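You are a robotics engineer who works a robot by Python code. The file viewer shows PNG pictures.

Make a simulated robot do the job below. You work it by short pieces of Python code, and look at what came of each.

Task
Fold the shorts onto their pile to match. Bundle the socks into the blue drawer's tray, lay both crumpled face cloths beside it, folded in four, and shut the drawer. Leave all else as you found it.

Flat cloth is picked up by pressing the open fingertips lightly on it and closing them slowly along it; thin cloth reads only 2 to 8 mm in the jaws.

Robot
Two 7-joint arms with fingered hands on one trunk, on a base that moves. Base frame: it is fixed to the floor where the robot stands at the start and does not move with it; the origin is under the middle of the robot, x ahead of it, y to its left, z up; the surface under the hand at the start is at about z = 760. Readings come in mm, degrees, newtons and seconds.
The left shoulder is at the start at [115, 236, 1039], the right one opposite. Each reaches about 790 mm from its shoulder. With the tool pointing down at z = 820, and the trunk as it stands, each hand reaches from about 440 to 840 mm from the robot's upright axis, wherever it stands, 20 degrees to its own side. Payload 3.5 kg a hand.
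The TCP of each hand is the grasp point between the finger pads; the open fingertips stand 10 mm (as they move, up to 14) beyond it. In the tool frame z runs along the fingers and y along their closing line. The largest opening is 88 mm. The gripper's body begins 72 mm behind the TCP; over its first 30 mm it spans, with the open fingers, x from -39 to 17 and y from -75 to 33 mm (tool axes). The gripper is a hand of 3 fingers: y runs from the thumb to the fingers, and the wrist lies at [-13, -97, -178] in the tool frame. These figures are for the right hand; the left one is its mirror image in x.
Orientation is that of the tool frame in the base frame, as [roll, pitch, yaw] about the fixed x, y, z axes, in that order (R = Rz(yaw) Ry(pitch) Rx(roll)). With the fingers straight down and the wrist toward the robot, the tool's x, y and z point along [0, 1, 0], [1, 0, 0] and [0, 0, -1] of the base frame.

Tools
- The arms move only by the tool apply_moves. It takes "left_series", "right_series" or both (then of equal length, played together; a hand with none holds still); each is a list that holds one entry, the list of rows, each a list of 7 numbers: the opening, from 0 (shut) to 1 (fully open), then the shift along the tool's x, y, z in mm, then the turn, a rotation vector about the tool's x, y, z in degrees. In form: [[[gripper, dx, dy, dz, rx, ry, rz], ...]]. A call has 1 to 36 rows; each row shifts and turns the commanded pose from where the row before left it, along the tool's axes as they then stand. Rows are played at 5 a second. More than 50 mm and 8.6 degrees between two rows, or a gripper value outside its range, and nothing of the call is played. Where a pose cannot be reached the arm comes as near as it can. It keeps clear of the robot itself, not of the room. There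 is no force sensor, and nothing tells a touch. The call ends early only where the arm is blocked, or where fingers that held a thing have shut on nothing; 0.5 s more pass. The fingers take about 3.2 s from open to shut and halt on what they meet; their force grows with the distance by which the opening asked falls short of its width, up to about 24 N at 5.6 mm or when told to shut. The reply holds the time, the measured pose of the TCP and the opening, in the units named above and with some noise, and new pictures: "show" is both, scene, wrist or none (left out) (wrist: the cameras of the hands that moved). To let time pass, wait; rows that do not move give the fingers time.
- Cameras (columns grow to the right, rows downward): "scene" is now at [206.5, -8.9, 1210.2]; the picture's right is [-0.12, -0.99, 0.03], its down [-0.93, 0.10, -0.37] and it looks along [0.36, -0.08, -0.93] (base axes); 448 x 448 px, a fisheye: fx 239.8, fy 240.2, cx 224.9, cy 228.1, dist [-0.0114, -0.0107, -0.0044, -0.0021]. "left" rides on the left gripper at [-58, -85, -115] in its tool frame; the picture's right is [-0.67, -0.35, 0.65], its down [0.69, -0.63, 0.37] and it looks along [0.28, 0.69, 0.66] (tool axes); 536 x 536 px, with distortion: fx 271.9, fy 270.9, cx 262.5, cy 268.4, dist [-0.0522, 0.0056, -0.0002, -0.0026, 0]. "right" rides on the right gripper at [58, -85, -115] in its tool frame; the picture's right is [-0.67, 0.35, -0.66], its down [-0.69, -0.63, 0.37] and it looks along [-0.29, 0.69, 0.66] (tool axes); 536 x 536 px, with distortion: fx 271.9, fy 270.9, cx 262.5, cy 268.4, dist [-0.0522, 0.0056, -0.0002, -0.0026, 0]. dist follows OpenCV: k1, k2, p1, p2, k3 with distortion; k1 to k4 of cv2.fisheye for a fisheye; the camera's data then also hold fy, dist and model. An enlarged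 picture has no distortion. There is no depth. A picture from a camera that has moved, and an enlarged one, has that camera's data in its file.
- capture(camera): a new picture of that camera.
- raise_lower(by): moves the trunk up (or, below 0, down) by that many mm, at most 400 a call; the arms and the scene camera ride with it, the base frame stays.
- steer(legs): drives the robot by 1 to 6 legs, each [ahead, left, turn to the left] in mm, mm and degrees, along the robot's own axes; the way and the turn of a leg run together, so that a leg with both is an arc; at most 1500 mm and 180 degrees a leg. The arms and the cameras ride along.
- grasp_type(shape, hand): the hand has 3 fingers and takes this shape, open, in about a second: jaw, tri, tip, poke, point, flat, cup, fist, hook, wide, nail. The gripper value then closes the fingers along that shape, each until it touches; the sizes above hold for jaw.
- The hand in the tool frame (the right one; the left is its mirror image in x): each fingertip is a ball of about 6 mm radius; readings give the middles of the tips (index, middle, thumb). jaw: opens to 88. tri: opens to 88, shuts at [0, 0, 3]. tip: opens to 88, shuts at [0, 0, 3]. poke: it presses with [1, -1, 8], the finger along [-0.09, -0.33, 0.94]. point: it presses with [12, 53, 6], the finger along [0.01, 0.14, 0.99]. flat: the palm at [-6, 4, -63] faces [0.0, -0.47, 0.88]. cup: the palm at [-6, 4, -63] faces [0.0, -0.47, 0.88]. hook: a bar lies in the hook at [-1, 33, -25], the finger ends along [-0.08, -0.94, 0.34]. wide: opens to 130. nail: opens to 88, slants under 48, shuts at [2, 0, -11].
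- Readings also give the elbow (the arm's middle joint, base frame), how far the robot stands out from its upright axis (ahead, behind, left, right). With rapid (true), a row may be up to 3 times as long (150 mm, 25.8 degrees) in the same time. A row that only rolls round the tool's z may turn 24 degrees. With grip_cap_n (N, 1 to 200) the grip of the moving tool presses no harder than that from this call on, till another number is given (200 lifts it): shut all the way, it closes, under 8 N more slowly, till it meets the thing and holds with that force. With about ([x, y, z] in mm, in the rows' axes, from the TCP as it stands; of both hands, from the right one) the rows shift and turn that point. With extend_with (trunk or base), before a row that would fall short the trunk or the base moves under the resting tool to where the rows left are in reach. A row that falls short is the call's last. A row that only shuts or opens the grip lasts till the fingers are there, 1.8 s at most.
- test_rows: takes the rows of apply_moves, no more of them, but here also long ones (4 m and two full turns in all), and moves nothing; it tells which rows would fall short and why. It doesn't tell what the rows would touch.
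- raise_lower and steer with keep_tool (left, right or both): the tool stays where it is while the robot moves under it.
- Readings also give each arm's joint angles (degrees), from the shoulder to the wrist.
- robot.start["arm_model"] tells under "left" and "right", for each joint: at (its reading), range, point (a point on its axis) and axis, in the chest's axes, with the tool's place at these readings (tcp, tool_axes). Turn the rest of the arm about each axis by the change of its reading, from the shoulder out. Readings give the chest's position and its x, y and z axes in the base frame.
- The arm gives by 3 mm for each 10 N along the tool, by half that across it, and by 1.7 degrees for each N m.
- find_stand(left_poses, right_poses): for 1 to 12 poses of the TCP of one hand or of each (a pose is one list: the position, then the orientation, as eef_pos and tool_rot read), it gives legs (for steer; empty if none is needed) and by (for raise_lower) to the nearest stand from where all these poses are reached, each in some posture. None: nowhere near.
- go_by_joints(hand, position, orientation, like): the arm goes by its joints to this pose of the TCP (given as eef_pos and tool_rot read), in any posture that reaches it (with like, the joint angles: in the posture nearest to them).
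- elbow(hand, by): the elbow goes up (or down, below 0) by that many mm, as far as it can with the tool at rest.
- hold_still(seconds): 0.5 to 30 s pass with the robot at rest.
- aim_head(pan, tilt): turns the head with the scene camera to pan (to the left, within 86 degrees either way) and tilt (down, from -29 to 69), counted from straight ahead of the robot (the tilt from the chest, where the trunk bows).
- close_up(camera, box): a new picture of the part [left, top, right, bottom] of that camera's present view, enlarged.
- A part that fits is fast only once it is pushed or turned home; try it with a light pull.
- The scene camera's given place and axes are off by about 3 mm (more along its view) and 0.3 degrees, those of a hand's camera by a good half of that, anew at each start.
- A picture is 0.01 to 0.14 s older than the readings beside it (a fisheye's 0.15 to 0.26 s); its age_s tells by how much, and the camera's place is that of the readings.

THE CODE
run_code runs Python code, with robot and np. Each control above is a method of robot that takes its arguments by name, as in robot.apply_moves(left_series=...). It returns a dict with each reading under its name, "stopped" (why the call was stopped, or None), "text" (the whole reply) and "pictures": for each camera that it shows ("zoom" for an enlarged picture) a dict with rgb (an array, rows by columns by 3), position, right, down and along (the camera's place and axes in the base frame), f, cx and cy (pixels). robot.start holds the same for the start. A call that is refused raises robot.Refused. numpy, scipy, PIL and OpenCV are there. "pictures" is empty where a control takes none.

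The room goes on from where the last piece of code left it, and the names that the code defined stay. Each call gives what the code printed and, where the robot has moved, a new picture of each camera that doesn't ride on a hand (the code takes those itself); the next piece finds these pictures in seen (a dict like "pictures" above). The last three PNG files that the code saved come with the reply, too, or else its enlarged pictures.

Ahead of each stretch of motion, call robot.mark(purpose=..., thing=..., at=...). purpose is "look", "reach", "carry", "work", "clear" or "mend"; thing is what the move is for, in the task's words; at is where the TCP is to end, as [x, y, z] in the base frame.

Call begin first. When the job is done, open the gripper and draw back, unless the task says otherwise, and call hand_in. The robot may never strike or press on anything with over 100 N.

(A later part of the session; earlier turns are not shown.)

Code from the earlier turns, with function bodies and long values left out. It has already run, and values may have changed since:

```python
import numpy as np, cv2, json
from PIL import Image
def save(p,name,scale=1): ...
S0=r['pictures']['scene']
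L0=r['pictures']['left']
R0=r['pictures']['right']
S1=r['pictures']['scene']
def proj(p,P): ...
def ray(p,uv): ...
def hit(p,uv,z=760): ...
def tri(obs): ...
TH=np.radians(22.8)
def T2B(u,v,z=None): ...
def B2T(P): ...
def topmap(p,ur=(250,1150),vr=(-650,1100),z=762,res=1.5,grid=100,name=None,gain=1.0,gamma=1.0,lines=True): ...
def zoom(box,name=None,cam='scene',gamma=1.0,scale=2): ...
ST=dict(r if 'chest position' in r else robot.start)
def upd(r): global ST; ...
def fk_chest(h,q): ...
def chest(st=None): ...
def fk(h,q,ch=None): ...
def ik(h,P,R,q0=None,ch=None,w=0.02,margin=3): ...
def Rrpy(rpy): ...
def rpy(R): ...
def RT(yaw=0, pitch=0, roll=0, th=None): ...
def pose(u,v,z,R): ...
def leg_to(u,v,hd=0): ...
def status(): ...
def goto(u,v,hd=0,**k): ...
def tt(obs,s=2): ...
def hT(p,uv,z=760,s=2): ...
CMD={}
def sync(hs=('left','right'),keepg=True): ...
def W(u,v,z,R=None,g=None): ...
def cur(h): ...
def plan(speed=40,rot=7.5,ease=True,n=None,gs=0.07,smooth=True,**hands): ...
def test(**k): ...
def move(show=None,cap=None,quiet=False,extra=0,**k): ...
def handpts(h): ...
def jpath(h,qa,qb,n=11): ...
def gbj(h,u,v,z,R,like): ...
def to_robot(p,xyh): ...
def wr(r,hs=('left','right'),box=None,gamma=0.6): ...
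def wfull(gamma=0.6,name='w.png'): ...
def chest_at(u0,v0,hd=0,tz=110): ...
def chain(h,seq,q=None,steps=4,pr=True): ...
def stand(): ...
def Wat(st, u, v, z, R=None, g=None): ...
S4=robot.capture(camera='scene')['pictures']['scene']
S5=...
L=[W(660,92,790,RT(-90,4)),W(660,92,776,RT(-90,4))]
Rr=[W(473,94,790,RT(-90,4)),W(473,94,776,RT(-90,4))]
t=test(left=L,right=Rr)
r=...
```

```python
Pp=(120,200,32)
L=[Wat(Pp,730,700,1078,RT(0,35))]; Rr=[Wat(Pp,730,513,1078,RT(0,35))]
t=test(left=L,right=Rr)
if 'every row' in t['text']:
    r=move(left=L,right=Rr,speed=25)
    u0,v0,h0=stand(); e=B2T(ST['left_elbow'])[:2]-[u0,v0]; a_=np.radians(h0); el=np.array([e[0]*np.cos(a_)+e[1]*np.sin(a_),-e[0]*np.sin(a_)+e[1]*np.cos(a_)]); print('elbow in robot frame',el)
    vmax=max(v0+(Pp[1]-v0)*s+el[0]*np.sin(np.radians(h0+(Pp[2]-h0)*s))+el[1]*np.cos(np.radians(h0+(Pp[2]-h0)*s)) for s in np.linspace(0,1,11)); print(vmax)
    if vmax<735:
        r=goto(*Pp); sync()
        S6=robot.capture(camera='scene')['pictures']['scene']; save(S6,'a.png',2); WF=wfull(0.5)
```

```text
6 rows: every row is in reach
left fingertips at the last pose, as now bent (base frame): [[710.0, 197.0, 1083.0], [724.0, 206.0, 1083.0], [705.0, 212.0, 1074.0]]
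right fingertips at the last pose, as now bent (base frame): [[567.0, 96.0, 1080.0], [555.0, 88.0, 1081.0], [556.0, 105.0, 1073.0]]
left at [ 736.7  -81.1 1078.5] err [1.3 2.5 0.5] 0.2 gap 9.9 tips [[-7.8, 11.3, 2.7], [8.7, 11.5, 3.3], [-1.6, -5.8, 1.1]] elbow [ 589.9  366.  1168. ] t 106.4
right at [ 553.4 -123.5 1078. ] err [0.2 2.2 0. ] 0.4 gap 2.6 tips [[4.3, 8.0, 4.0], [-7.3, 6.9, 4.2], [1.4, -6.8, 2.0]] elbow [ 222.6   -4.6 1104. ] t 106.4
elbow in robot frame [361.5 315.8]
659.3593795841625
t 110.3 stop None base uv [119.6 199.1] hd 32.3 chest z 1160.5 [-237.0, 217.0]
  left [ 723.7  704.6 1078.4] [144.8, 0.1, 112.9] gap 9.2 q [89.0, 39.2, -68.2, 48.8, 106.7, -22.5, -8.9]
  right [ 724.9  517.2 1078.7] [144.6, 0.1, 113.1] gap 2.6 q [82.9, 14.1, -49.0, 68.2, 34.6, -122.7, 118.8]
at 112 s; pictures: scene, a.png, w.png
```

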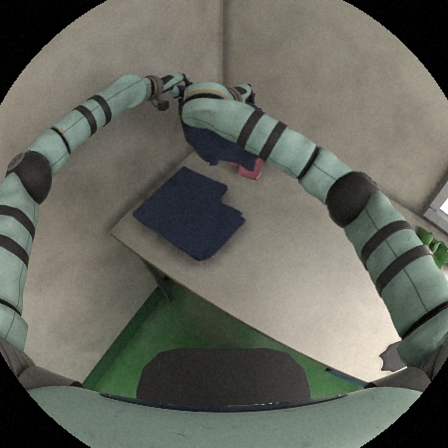

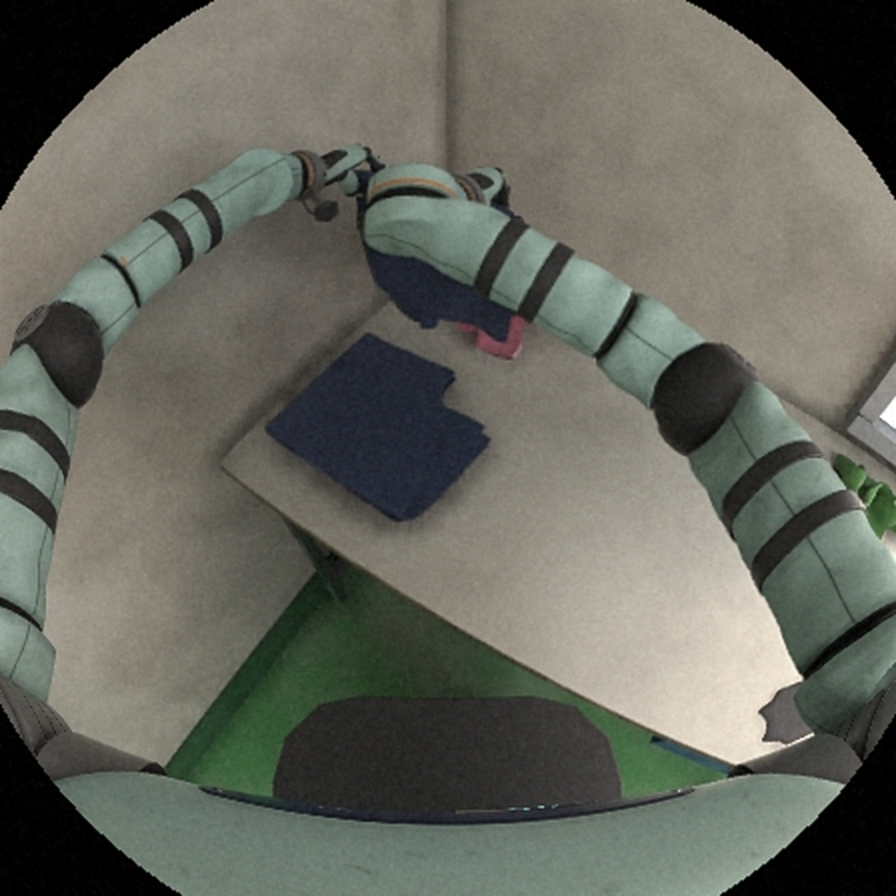

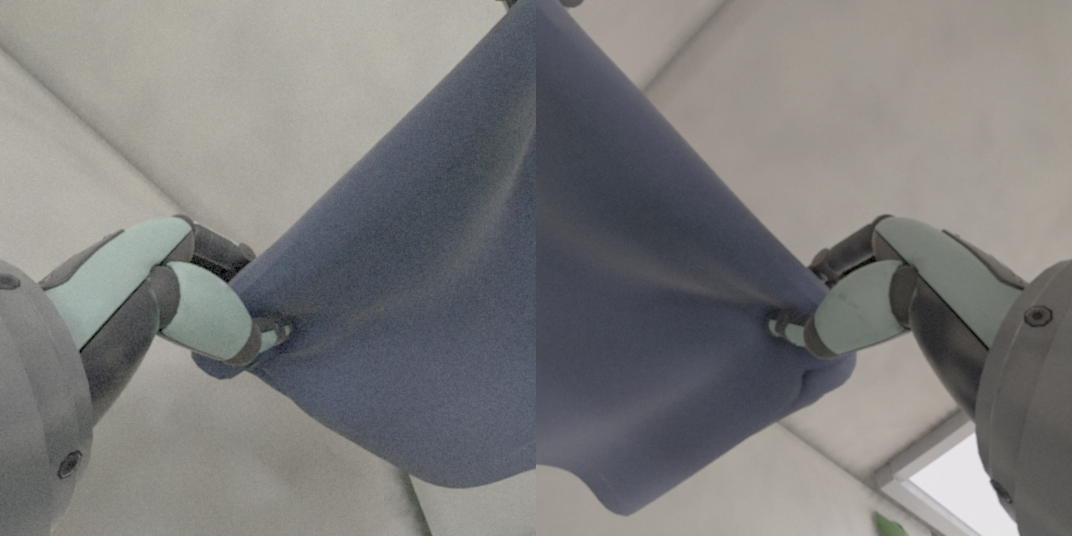

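```python
Zh=zoom([165,80,285,200],'a.png',gamma=0.5)
def planemap(p,u,vr=(380,840),zr=(740,1120),res=0.6,gamma=0.5,grid=50):
    zs=np.arange(zr[1],zr[0],-res); vs=np.arange(vr[1],vr[0],-res); V,Z=np.meshgrid(vs,zs); c,s=np.cos(TH),np.sin(TH)
    uv=proj(p,np.stack([u*c-V*s,u*s+V*c,Z],-1)).astype(np.float32)
    im=cv2.remap(np.asarray(p['rgb']).astype(np.uint8),uv[...,0],uv[...,1],cv2.INTER_CUBIC); im=((im/255.)**gamma*255).astype(np.uint8)
    for z in np.arange(np.ceil(zr[0]/grid)*grid,zr[1],grid):
        y=int((zr[1]-z)/res); cv2.line(im,(0,y),(im.shape[1],y),(200,200,0),1); cv2.putText(im,str(int(z)),(2,y-2),0,0.42,(255,60,60),1)
    for v in np.arange(np.ceil(vr[0]/grid)*grid,vr[1],grid):
        x=int((vr[1]-v)/res); cv2.line(im,(x,0),(x,im.shape[0]),(200,200,0),1); cv2.putText(im,str(int(v)),(x+2,12),0,0.42,(255,60,60),1)
    return im
Image.fromarray(planemap(Zh,722)).save('b.png')
Zpile=zoom([120,150,260,290]); topmap(Zpile,ur=(380,800),vr=(400,830),res=0.6,z=790,grid=50,name='c.png',gamma=0.55);
L=[W(712,703,1015,RT(0,36)),W(640,703,962,RT(0,38)),W(560,703,885,RT(0,42)),W(485,703,822,RT(0,45)),W(400,703,822,RT(0,30))]
Rr=[W(712,516,1015,RT(0,36)),W(640,516,962,RT(0,38)),W(560,516,885,RT(0,42)),W(485,516,822,RT(0,45)),W(400,516,822,RT(0,30))]
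t=test(left=L,right=Rr,speed=20)
```

```text
25 rows: right hand would fall short: row 22, 23, 24, 25 (row 22: the arm would meet the robot's body; short by 19.0 mm and 3.0 degrees; no clear posture reaches the last pose from here; it does with the base 0.0 mm ahead and 100.0 to the left; it does with the tool turned by [4.0, 13.0, 5.0] degrees about the base axes; with extend_with the robot looks for a place from which the rows are in reach)
left fingertips at the last pose, as now bent (base frame): [[109.0, 799.0, 824.0], [105.0, 815.0, 826.0], [92.0, 803.0, 818.0]]
right fingertips at the last pose, as now bent (base frame): [[176.0, 639.0, 823.0], [179.0, 627.0, 824.0], [163.0, 632.0, 817.0]]
at 112 s; pictures: scene, a.png, b.png, c.png
```

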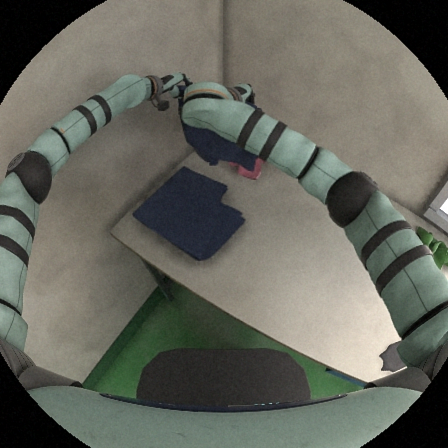

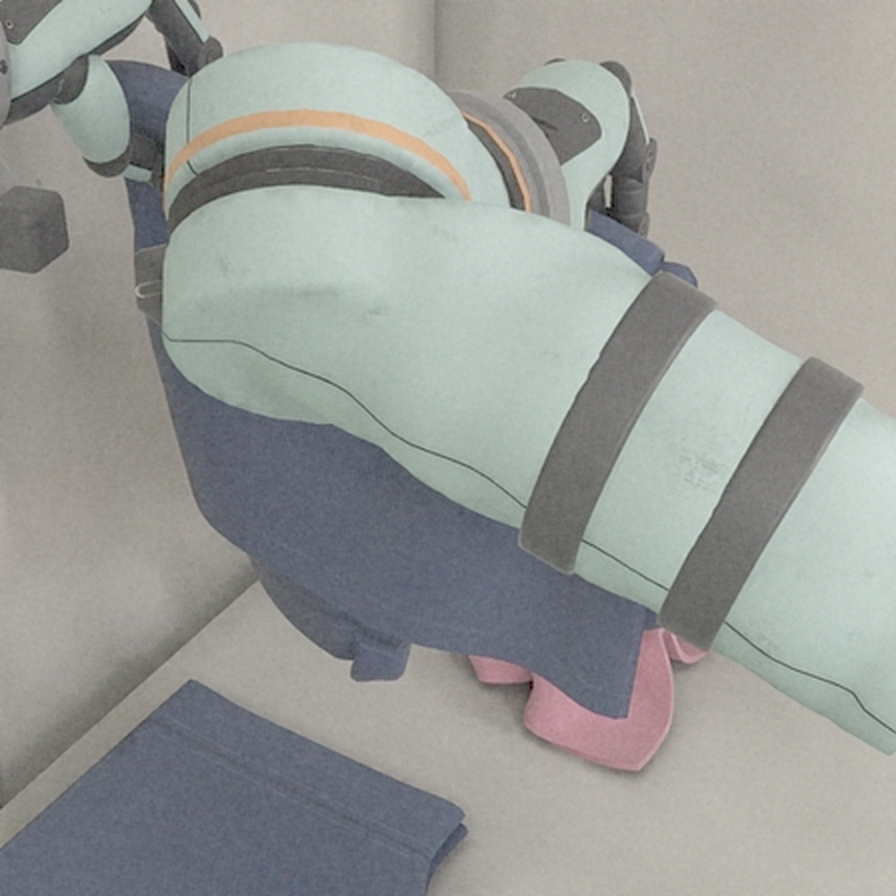

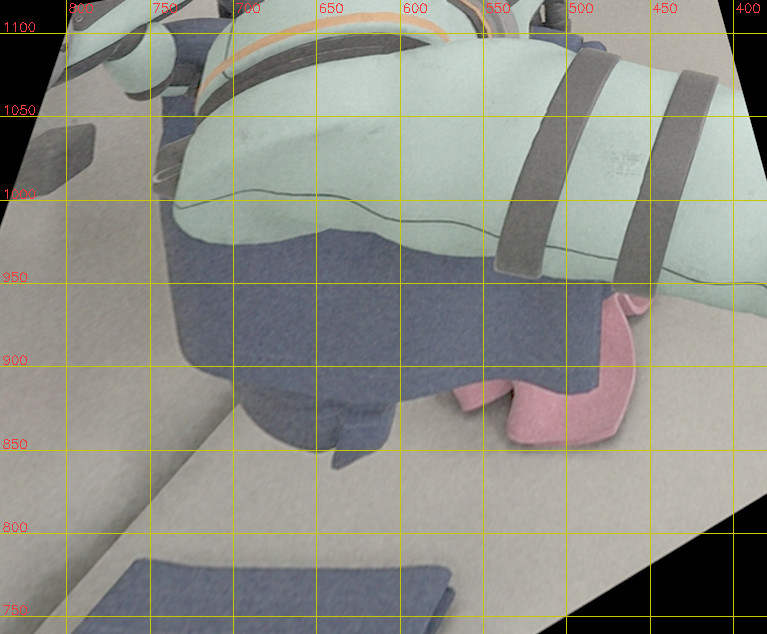

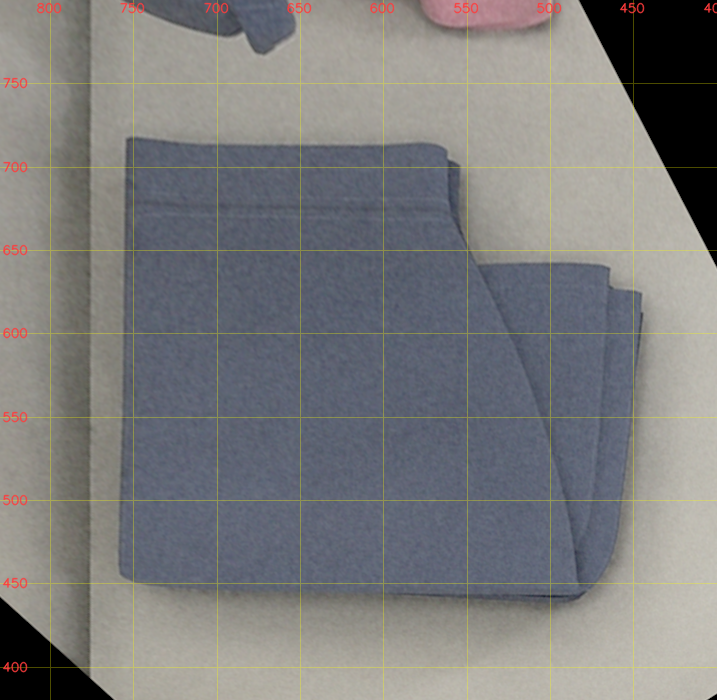

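```python
L=[W(721,703,1030,RT(0,36)),W(678,703,983,RT(0,38)),W(580,703,895,RT(0,42)),W(482,703,818,RT(0,45))]
Rr=[W(721,516,1030,RT(0,36)),W(678,516,983,RT(0,38)),W(580,516,895,RT(0,42)),W(482,516,818,RT(0,45))]
t=test(left=L,right=Rr,speed=18)
if 'every row' in t['text']:
    r=move(left=L,right=Rr,speed=18)
    Zpile=zoom([120,140,270,290],'a.png',gamma=0.5); topmap(Zpile,ur=(380,800),vr=(400,830),res=0.6,z=800,grid=50,name='c.png',gamma=0.55); WF=wfull(0.5)
```

```text
23 rows: every row is in reach
left fingertips at the last pose, as now bent (base frame): [[183.0, 831.0, 822.0], [179.0, 846.0, 824.0], [168.0, 835.0, 813.0]]
right fingertips at the last pose, as now bent (base frame): [[251.0, 671.0, 822.0], [254.0, 659.0, 821.0], [240.0, 664.0, 812.0]]
left at [481.5 702.5 817.3] err [-0.5 -0.5 -0.7] 0.2 gap 9.2 tips [[-8.5, 10.6, 3.2], [8.9, 13.2, 2.8], [1.3, -4.3, 0.6]] elbow [ 21.3 677.7 983. ] t 117.1
right at [482.8 516.5 818.9] err [0.8 0.5 0.9] 0.1 gap 2.6 tips [[4.3, 8.0, 4.0], [-7.4, 7.1, 2.7], [3.6, -6.5, 2.3]] elbow [381.6 242.  960. ] t 117.1
at 117 s; pictures: scene, a.png, c.png, w.png
```

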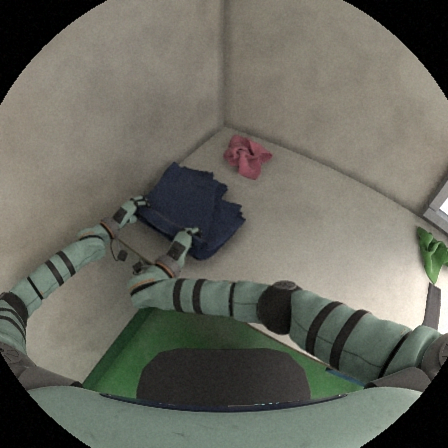

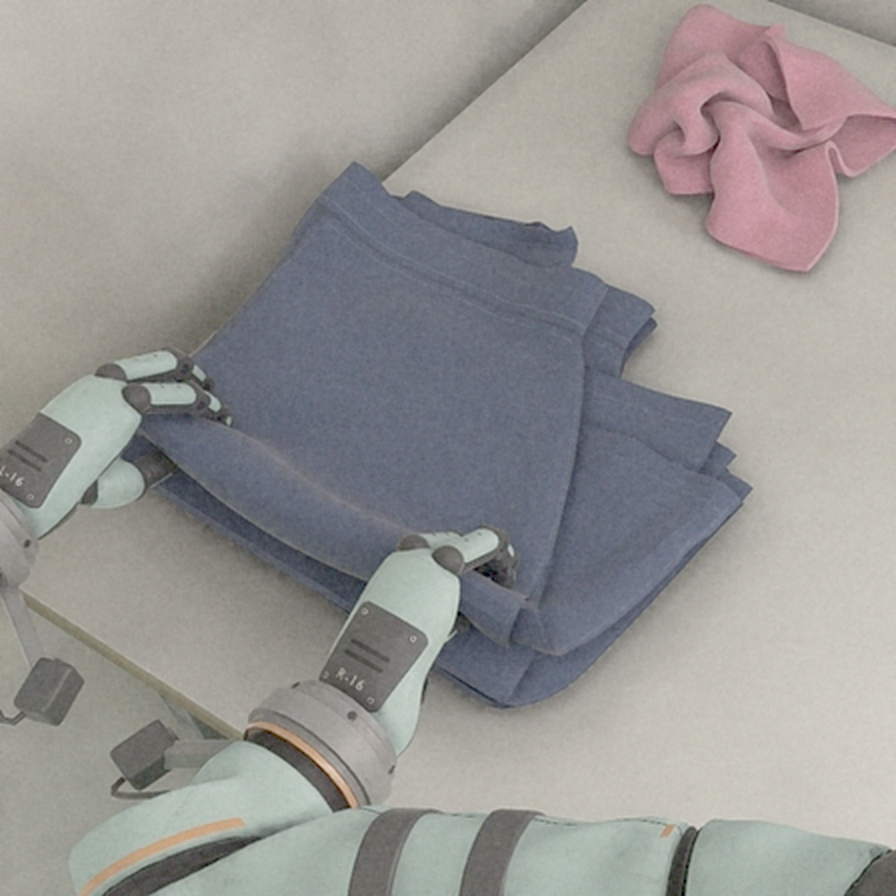

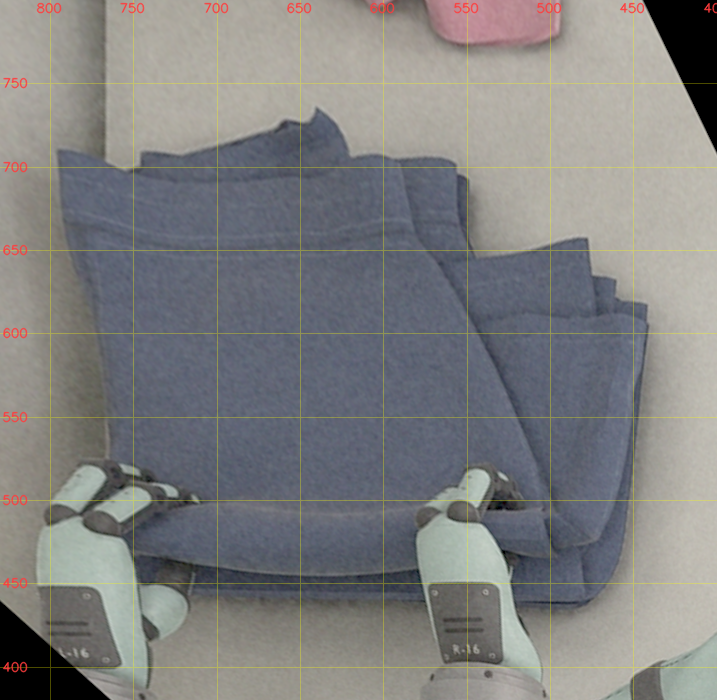

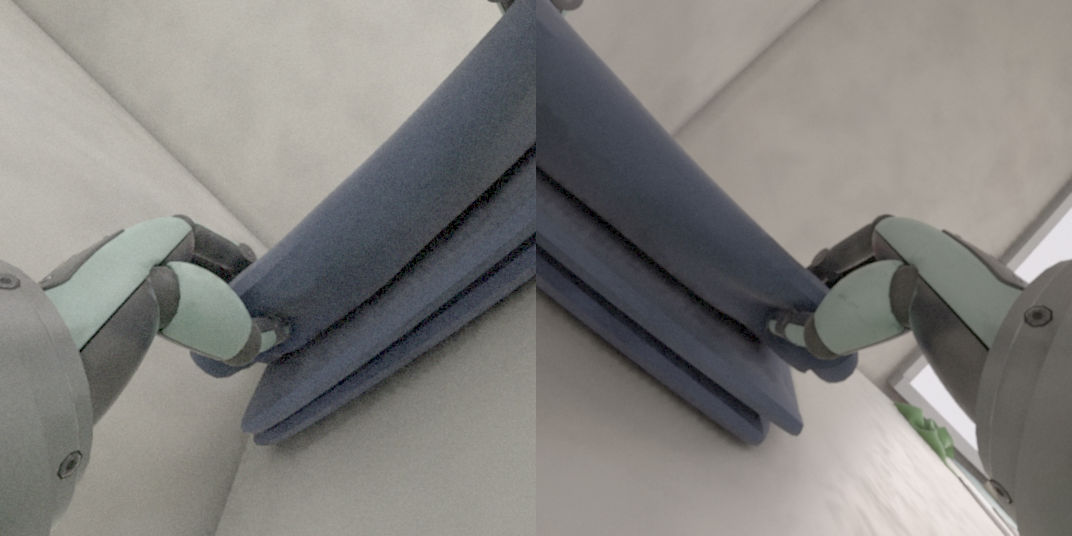

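```python
robot.mark(purpose="clear", thing="shorts", at=list(T2B(425,610,880)))
L=[W(478,703,825,RT(0,42),0.4),W(435,703,828,RT(0,38),0.55),W(425,690,885,RT(5,25),0.6)]
Rr=[W(478,516,825,RT(0,42),0.4),W(437,516,828,RT(0,38),0.55),W(432,490,885,RT(10,25),0.6)]
t=test(left=L,right=Rr,speed=18,gs=0.06)
if 'every row' in t['text']:
    r=move(left=L,right=Rr,speed=18,gs=0.06)
    Zpile=zoom([120,140,270,290],'a.png',gamma=0.5); topmap(Zpile,ur=(380,800),vr=(400,830),res=0.6,z=805,grid=50,name='c.png',gamma=0.55); WF=wfull(0.5)
```

```text
15 rows: right hand would fall short: row 10 (row 10: the arm would meet the robot's body; short by 20.0 mm and 2.0 degrees; another posture of the arm reaches the last pose; with extend_with the robot looks for a place from which the rows are in reach)
left fingertips at the last pose, as now bent (base frame): [[137.0, 798.0, 886.0], [132.0, 813.0, 887.0], [120.0, 800.0, 882.0]]
right fingertips at the last pose, as now bent (base frame): [[214.0, 628.0, 885.0], [219.0, 618.0, 886.0], [203.0, 619.0, 881.0]]
at 117 s; pictures: scene
```

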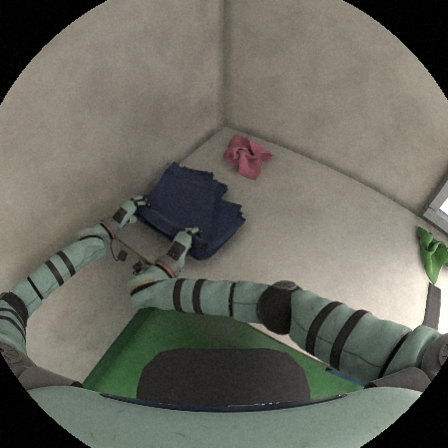

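```python
L=[W(476,703,825,RT(0,42),0.42),W(462,703,828,RT(0,42),0.55)]
Rr=[W(476,516,825,RT(0,42),0.42),W(462,516,828,RT(0,42),0.55)]
t=test(left=L,right=Rr,speed=18,gs=0.06)
if 'every row' in t['text']:
    r=move(left=L,right=Rr,speed=18,gs=0.06)
    u0,v0,h0=stand(); r=goto(u0-110,v0-10,h0); sync()
    Zpile=zoom([130,120,280,270],'a.png',gamma=0.5); topmap(Zpile,ur=(380,800),vr=(400,830),res=0.6,z=805,grid=50,name='c.png',gamma=0.55); WF=wfull(0.5)
```

```text
12 rows: every row is in reach
left fingertips at the last pose, as now bent (base frame): [[165.0, 823.0, 832.0], [161.0, 838.0, 834.0], [149.0, 827.0, 824.0]]
right fingertips at the last pose, as now bent (base frame): [[232.0, 663.0, 831.0], [236.0, 651.0, 831.0], [221.0, 656.0, 822.0]]
left at [461.1 702.8 827.9] err [-0.9 -0.2 -0.1] 0.2 gap 47.2 tips [[-4.7, 30.2, 2.4], [8.3, 30.1, 2.9], [0.0, -29.6, 3.3]] elbow [ -0.5 682.5 993. ] t 120.3
right at [462.3 516.1 828.2] err [0.3 0.1 0.2] 0.2 gap 47.2 tips [[4.6, 29.7, 2.9], [-10.5, 29.4, 2.6], [-1.3, -30.5, 3.3]] elbow [380.7 242.4 959. ] t 120.3
t 122.1 stop None base uv [ 10.3 188.3] hd 32.3 chest z 1160.3 [-237.0, 218.0]
  left [351.1 691.3 827.8] [138.0, -0.1, 113.1] gap 47.2 q [24.4, 56.9, -39.8, 93.0, 44.9, 6.0, 8.0]
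  right [351.7 504.6 828.6] [138.0, 0.1, 112.9] gap 47.2 q [55.3, -14.6, -76.4, 59.5, 32.1, -152.4, 168.0]
at 122 s; pictures: scene, a.png, c.png, w.png
```

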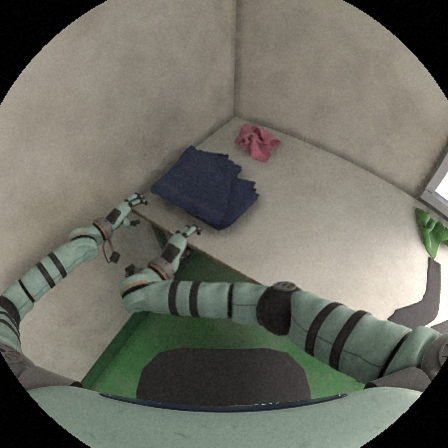

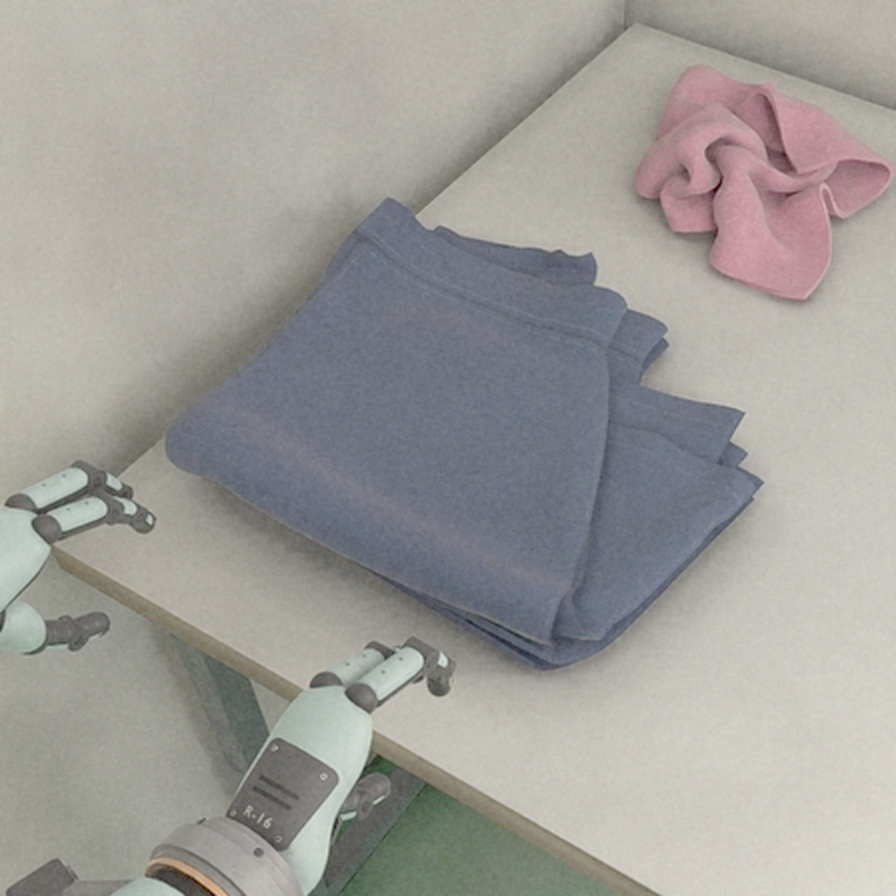

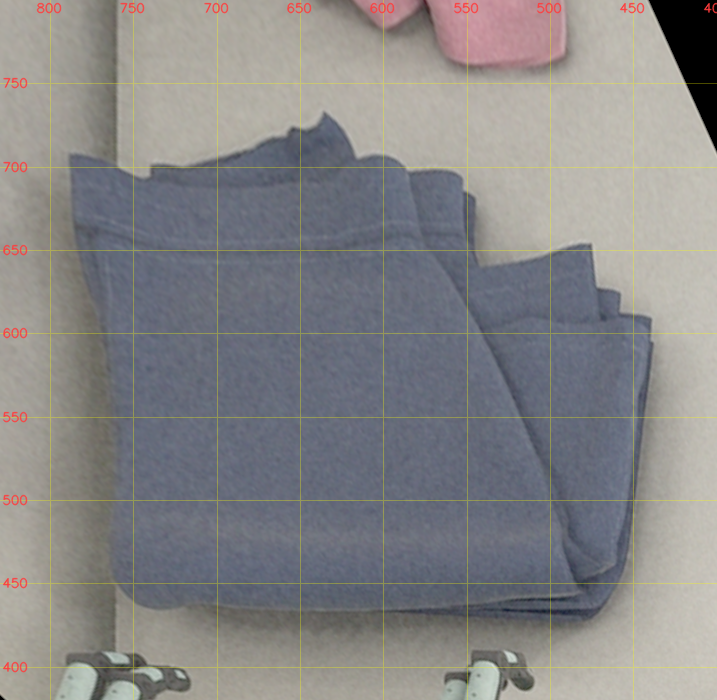

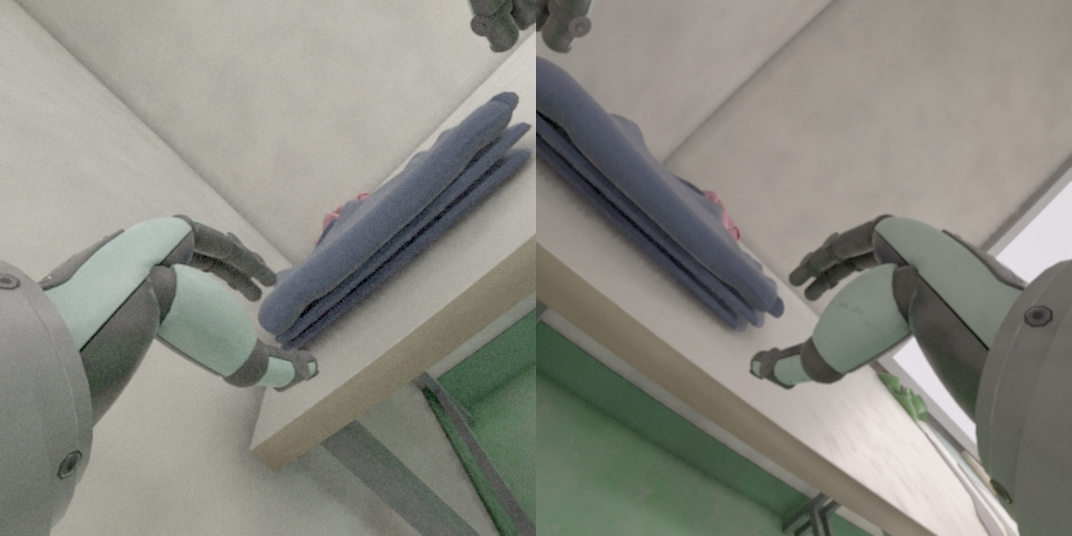

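```python
for uv in [(858,541),(868,350),(815,252),(683,348),(570,515)]: print('floor',hT(S5,uv,0))
print('handle L',tt([(S0,(421,482)),(S1,(721,708)),(S4,(459,690))]))
print('handle R',tt([(S0,(503,440)),(S1,(800,717)),(S4,(541,690))]))
save(S4,'a.png',2)
topmap(S5,ur=(-1500,1200),vr=(-2500,900),z=0,res=4,grid=250,name='b.png');
```

```text
floor [ -618.4 -1251.9     0. ]
floor [ -441.3 -2845.3     0. ]
floor [  186.9 -3942.      0. ]
floor [  538.1 -1552.6     0. ]
floor [ 431.1 -473.5    0. ]
handle L (array([ 346.4, -165. ,  678.8]), [3.8, 5.5, 2.9])
handle R (array([ 345.6, -277.4,  678.2]), [3.3, 1.6, 2.0])
at 122 s; pictures: a.png, b.png
```

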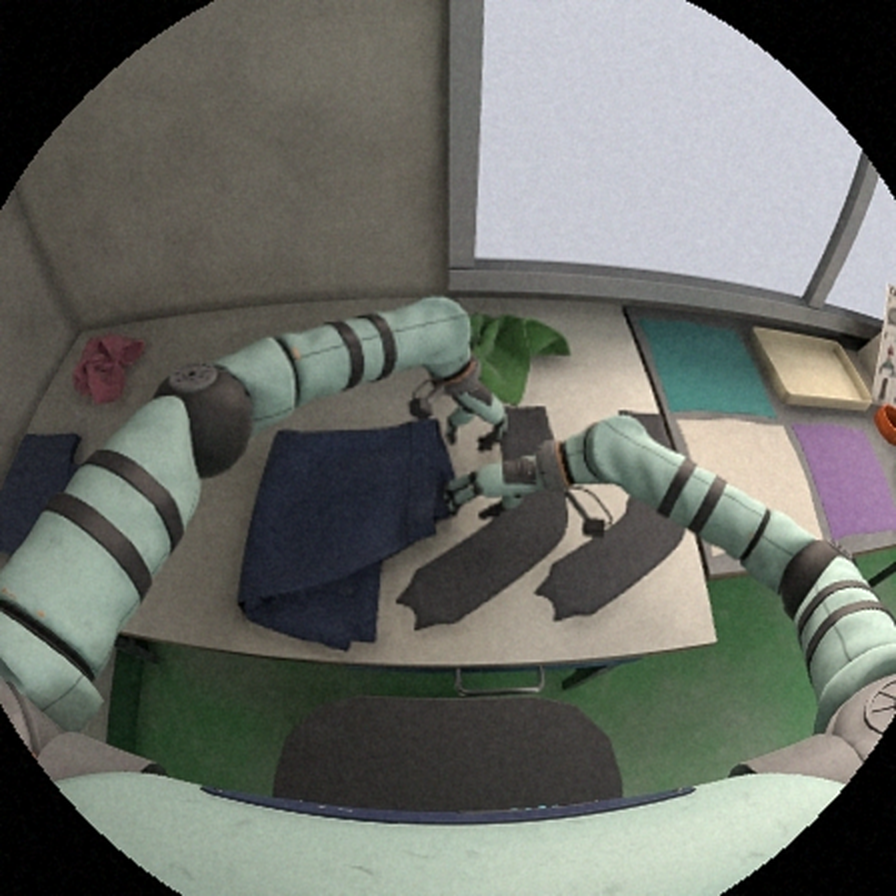

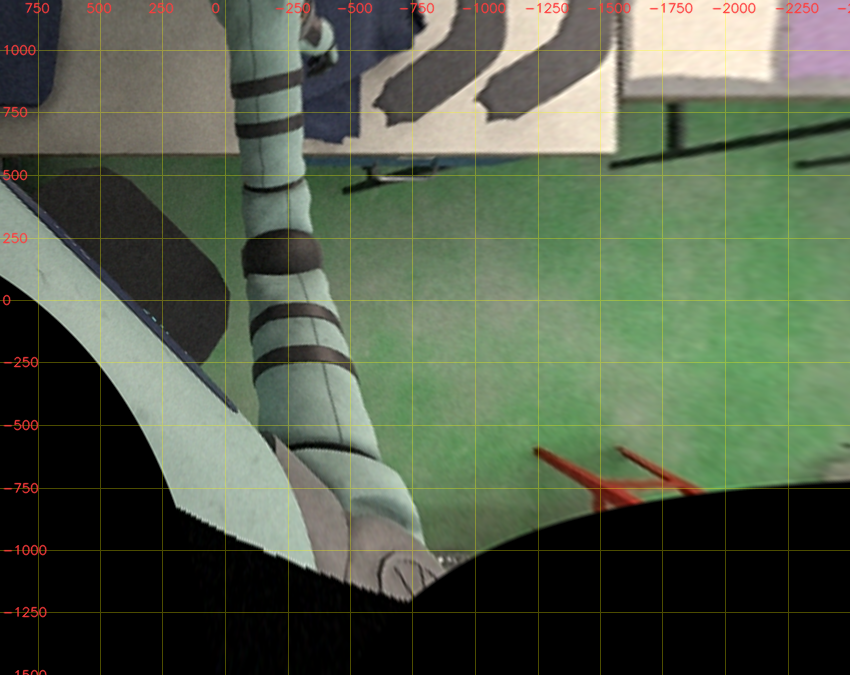

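```python
def handcam(h,P,R):
    s=1 if h=='right' else -1
    d=dict(R0 if h=='right' else L0); Rs=Rrpy(robot.start[h+'_tool_rot']); Ps=np.array(robot.start[h+'_eef_pos'])
    d['position']=R@(Rs.T@(np.array(d['position'])-Ps))+P
    for k in('right','down','along'): d[k]=R@(Rs.T@np.array(d[k]))
    return d
c_=handcam('right',T2B(471.8,100.9,859.9),RT(-89.4))
for uv in [(362,468),(390,432),(300,500),(425,520)]: print(B2T(hit(c_,uv,0)))
D=(-200,30,0)
chain('right',[(300,-221,760,RT(0,50),D),(350,-221,710,RT(0,60),D),(351,-221,638,RT(0,60),D),(200,-221,638,RT(0,60),D),(60,-221,638,RT(0,60),D)],q=[30,40,-50,100,0,-80,110])
D=(-200,30,0,0)
chain('right',[(300,-221,760,RT(0,50),D),(350,-221,710,RT(0,60),D),(351,-221,638,RT(0,60),D),(200,-221,638,RT(0,60),D),(60,-221,638,RT(0,60),D)],q=[30,40,-50,100,0,-80,110])
```

```text
[-980.7 -321.3    0. ]
[-1251.9  -643.2     0. ]
[-561.9  -29.     0. ]
[-1744.5  -315.6     0. ]
r (300, -221, 760) (-200, 30, 0, 110) e 0 [ 25.  52. -66.  97. -45. -70. 143.] elb [ -45. -421.  962.] wr [ 101. -234.  800.]
r (350, -221, 710) (-200, 30, 0, 110) e 0 [ 31.  36. -69.  64. -62. -74. 167.] elb [ -12. -352.  922.] wr [ 148. -234.  715.]
r (351, -221, 638) (-200, 30, 0, 110) e 23 [ 24.  21. -48.  45. -90. -61. 169.] elb [ -35. -289.  884.] wr [ 145. -222.  671.]
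r (200, -221, 638) (-200, 30, 0, 110) e 17 [  4.  29. -51.  66. -90. -74. 169.] elb [-145. -336.  879.] wr [  -2. -229.  654.]
r (60, -221, 638) (-200, 30, 0, 110) e 17 [-11.  34. -56.  77. -90. -87. 169.] elb [-230. -356.  901.] wr [-140. -226.  661.]
r (300, -221, 760) (-200, 30, 0, 0) e 0 [ 21.  65. -47. 128. -31. -73. 122.] elb [ -45. -467.  881.] wr [ 101. -234.  800.]
r (350, -221, 710) (-200, 30, 0, 0) e 0 [ 26.  54. -52. 105. -53. -70. 139.] elb [ -22. -430.  838.] wr [ 148. -234.  715.]
r (351, -221, 638) (-200, 30, 0, 0) e 0 [ 27.  46. -57.  88. -63. -71. 151.] elb [ -18. -399.  809.] wr [ 149. -234.  643.]
r (200, -221, 638) (-200, 30, 0, 0) e 0 [  8.  51. -59. 105. -69. -85. 153.] elb [-114. -429.  822.] wr [  -2. -234.  643.]
r (60, -221, 638) (-200, 30, 0, 0) e 0 [ -9.  52. -64. 108. -79. -99. 161.] elb [-195. -432.  844.] wr [-142. -234.  643.]
at 122 s; pictures: none, as the robot has not moved
```

```python
robot.mark(purpose="reach", thing="blue drawer", at=list(T2B(351,-221,640)))
D=(-200,30,0)
r=goto(*D); sync()
if not r['stopped']:
    L=[W(300,290,960,RT(0,20),0.6),W(290,290,1000,RT(0,5),0.6)]; Rr=[W(265,-100,870,RT(-10,45),0.9),W(270,-221,845,RT(0,55),1.0)]
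    t=test(left=L,right=Rr)
    if 'every row' in t['text']:
        r=move(left=L,right=Rr)
        r=upd(robot.raise_lower(by=-110)); status(); sync()
        r=upd(robot.grasp_type(shape='hook',hand='right')); print(r['text'][:900])
        WF=wfull(0.6); Zd=zoom([230,150,380,300],'a.png',gamma=0.6)
```

```text
t 124.5 stop None base uv [-198.2   29.5] hd -0.6 chest z 1160.3 [-237.0, 218.0]
  left [359.1 268.8 828.7] [138.0, -0.1, 80.3] gap 47.2 q [24.3, 56.9, -39.6, 93.2, 44.9, 5.9, 8.0]
  right [258.6 111.5 829.1] [138.0, 0.1, 80.0] gap 47.2 q [55.3, -14.6, -76.4, 59.5, 32.1, -152.5, 168.0]
11 rows: every row is in reach
left fingertips at the last pose, as now bent (base frame): [[186.0, 387.0, 999.0], [180.0, 400.0, 999.0], [129.0, 368.0, 994.0]]
right fingertips at the last pose, as now bent (base frame): [[352.0, -86.0, 867.0], [358.0, -100.0, 867.0], [323.0, -105.0, 818.0]]
left at [290.9 288.9 999.2] err [ 0.9 -1.1 -0.8] 0.2 gap 51.5 tips [[-5.9, 31.9, 2.4], [8.9, 32.3, 3.0], [-0.2, -33.3, 2.8]] elbow [ 23. 447. 974.] t 127.7
right at [ 271.6 -220.8  844. ] err [ 1.6  0.2 -1. ] 0.3 gap 83.2 tips [[4.8, 49.0, 2.5], [-8.8, 49.7, 4.3], [0.1, -50.0, 0.6]] elbow [  11.5 -447.4 1051. ] t 127.7
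t 129.6 stop None base uv [-198.2   29.5] hd -0.6 chest z 1040.6 [-127.0, 328.0]
  left [289.4 289.7 891. ] [174.7, -0.2, 112.8] gap 51.5 q [48.6, 83.2, -21.8, 137.5, 84.5, -96.7, 94.7]
  right [ 270.1 -220.8  736. ] [125.1, -0.1, 113.0] gap 83.2 q [0.5, 46.9, -29.8, 124.8, -56.8, -52.0, 114.4]
clock: 131.2
left_eef_pos: [155.5, 379.5, 889.2]
left_tool_rot: [174.9, -0.2, 112.8]
left_finger_gap: 51.5
left_shape: jaw
left_fingertips: [[-5.9, 31.9, 2.4], [8.9, 32.3, 3.0], [-0.2, -33.3, 2.8]]
left_joint angles: [48.6, 83.0, -21.9, 137.3, 84.4, -96.7, 94.6]
left_elbow: [-183.0, 514.0, 1014.0]
right_eef_pos: [335.4, -98.2, 734.6]
right_tool_rot: [125.1, -0.2, 112.8]
right_finger_gap: 39.9
right_shape: hook
right_fingertips: [[6.9, 29.8, -12.1], [-8.5, 32.7, -7.2], [40.7, 41.1, -36.0]]
right_joint angles: [0.6, 46.8, -30.0, 124.6, -57.0, -52.1, 114.7]
right_elbow: [30.0, -443.0, 815.0]
trunk travel left (down, up): [-127.0, 328.0]
robot x, y, heading: [-194.2, -49.5, 22.2]
stands out: [540.0, 250.0, 580.0, 530.0]
chest position: [-143.0, -27.4, 1040.5]
chest axes: [[0.8876, 0.3649, -0.2812], [-0.3803, 0.9249, -0.0002], [0.26, 0.1071, 0.9596]]
head pan, tilt: [0.0, 48.0]
at 131 s; pictures: scene, w.png, a.png
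```

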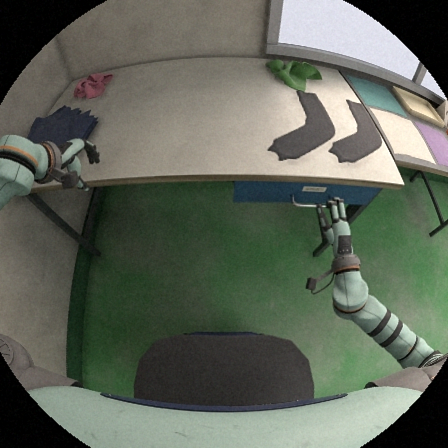

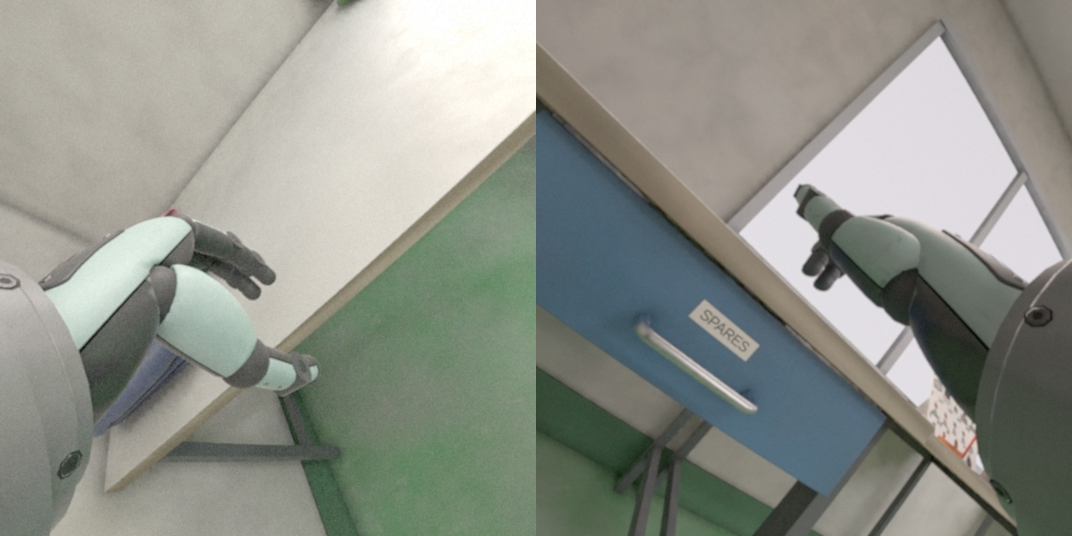

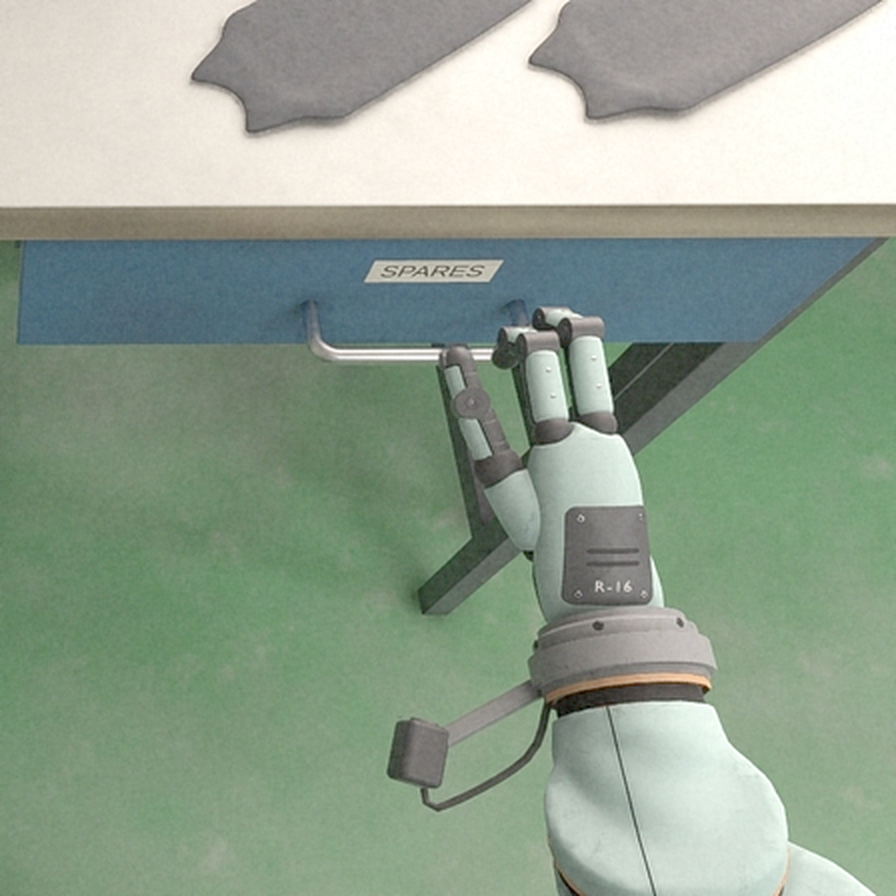

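```python
Zr=zoom([70,270,260,460],'a.png',cam='right',gamma=0.7)
def ttm(obs):
    X,e=tri([(p,((uv[0]+.5)/s-.5,(uv[1]+.5)/s-.5)) for p,uv,s in obs]); return B2T(X),e
R_=WF['right']
print('bar L',ttm([(R_,(643-536,331),1),(Zd,(322,353),2)]))
print('label TL',ttm([(R_,(703-536,299),1),(Zd,(376,261),2)]))
print('label BR',ttm([(R_,(745-536,361),1),(Zd,(491,282),2)]))
print('drawer BR',ttm([(R_,(825-536,496),1),(Zd,(759,341),2)]))
def hitU(p,uv,u,s=2):
    o,d=ray(p,((uv[0]+.5)/s-.5,(uv[1]+.5)/s-.5)); o=B2T(o); d=B2T(d); return o+d*(u-o[0])/d[0]
for u in (340,345,350): print(u,hitU(Zd,(400,355),u),hitU(R_,(697-536,371),u,1),hitU(R_,(753-536,409),u,1))
print(hitU(Zd,(19,344),383),hitU(Zd,(400,238),370),hitU(Zd,(400,206),370))
```

```text
bar L (array([ 350.5, -171.6,  658.4]), [2.3, 2.3])
label TL (array([ 382. , -192.2,  701. ]), [0.8, 0.8])
label BR (array([ 380.4, -261.5,  682.6]), [0.4, 0.4])
drawer BR (array([ 381.3, -448.3,  619.3]), [1.9, 1.9])
340 [ 340.  -207.1  671.8] [ 340.  -222.5  663. ] [ 340.  -279.6  664.8]
345 [ 345.  -210.7  663.5] [ 345.  -223.9  661.3] [ 345.  -282.4  663.2]
350 [ 350.  -214.3  655.3] [ 350.  -225.3  659.7] [ 350.  -285.1  661.6]
[383.   -0.2 616.5] [ 370.  -190.4  737.1] [ 370.  -181.8  762.7]
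at 131 s; pictures: a.png
```

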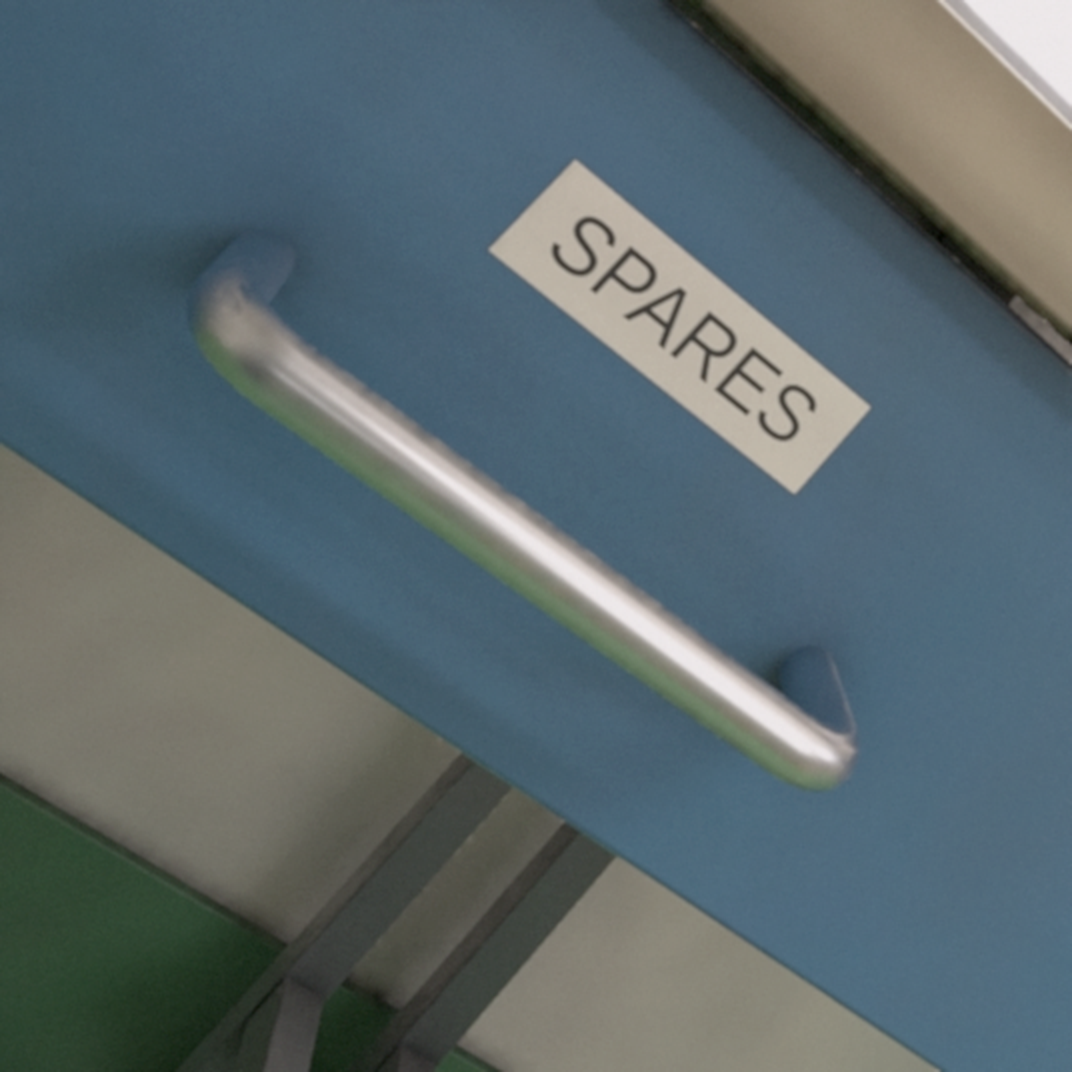

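```python
sync(); CMD['right'][2]=1.0
Rr=[W(320,-230,668,RT(0,58),1.0),W(352,-230,650,RT(0,58),1.0),W(352.5,-230,622,RT(0,58),1.0)]
t=test(right=Rr,speed=20)
if 'every row' in t['text']:
    r=move(right=Rr,speed=20)
    if not r['stopped']: r=move(right=[W(350,-230,621,None,0.8)],n=2)
    Zr=zoom([160,130,380,350],'a.png',cam='right',gamma=0.7); Zd=zoom([270,180,350,260],'b.png',gamma=0.6)
```

```text
10 rows: every row is in reach
right fingertips at the last pose, as now bent (base frame): [[417.0, -67.0, 653.0], [428.0, -78.0, 653.0], [390.0, -41.0, 675.0]]
right at [ 354.3 -229.3  622.5] err [1.8 0.7 0.5] 0.4 gap 39.9 tips [[7.7, 31.6, -12.5], [-8.6, 30.7, -8.3], [41.1, 40.2, -35.3]] elbow [ -67. -371.  776.] t 133.7
right at [ 356.2 -230.   619.2] err [ 6.2 -0.  -1.8] 0.9 gap 32.3 tips [[6.4, 26.4, -15.6], [-8.1, 17.3, -17.4], [35.7, 42.9, -35.7]] elbow [ -66.6 -370.1  776. ] t 134.6
at 135 s; pictures: scene, a.png, b.png
```

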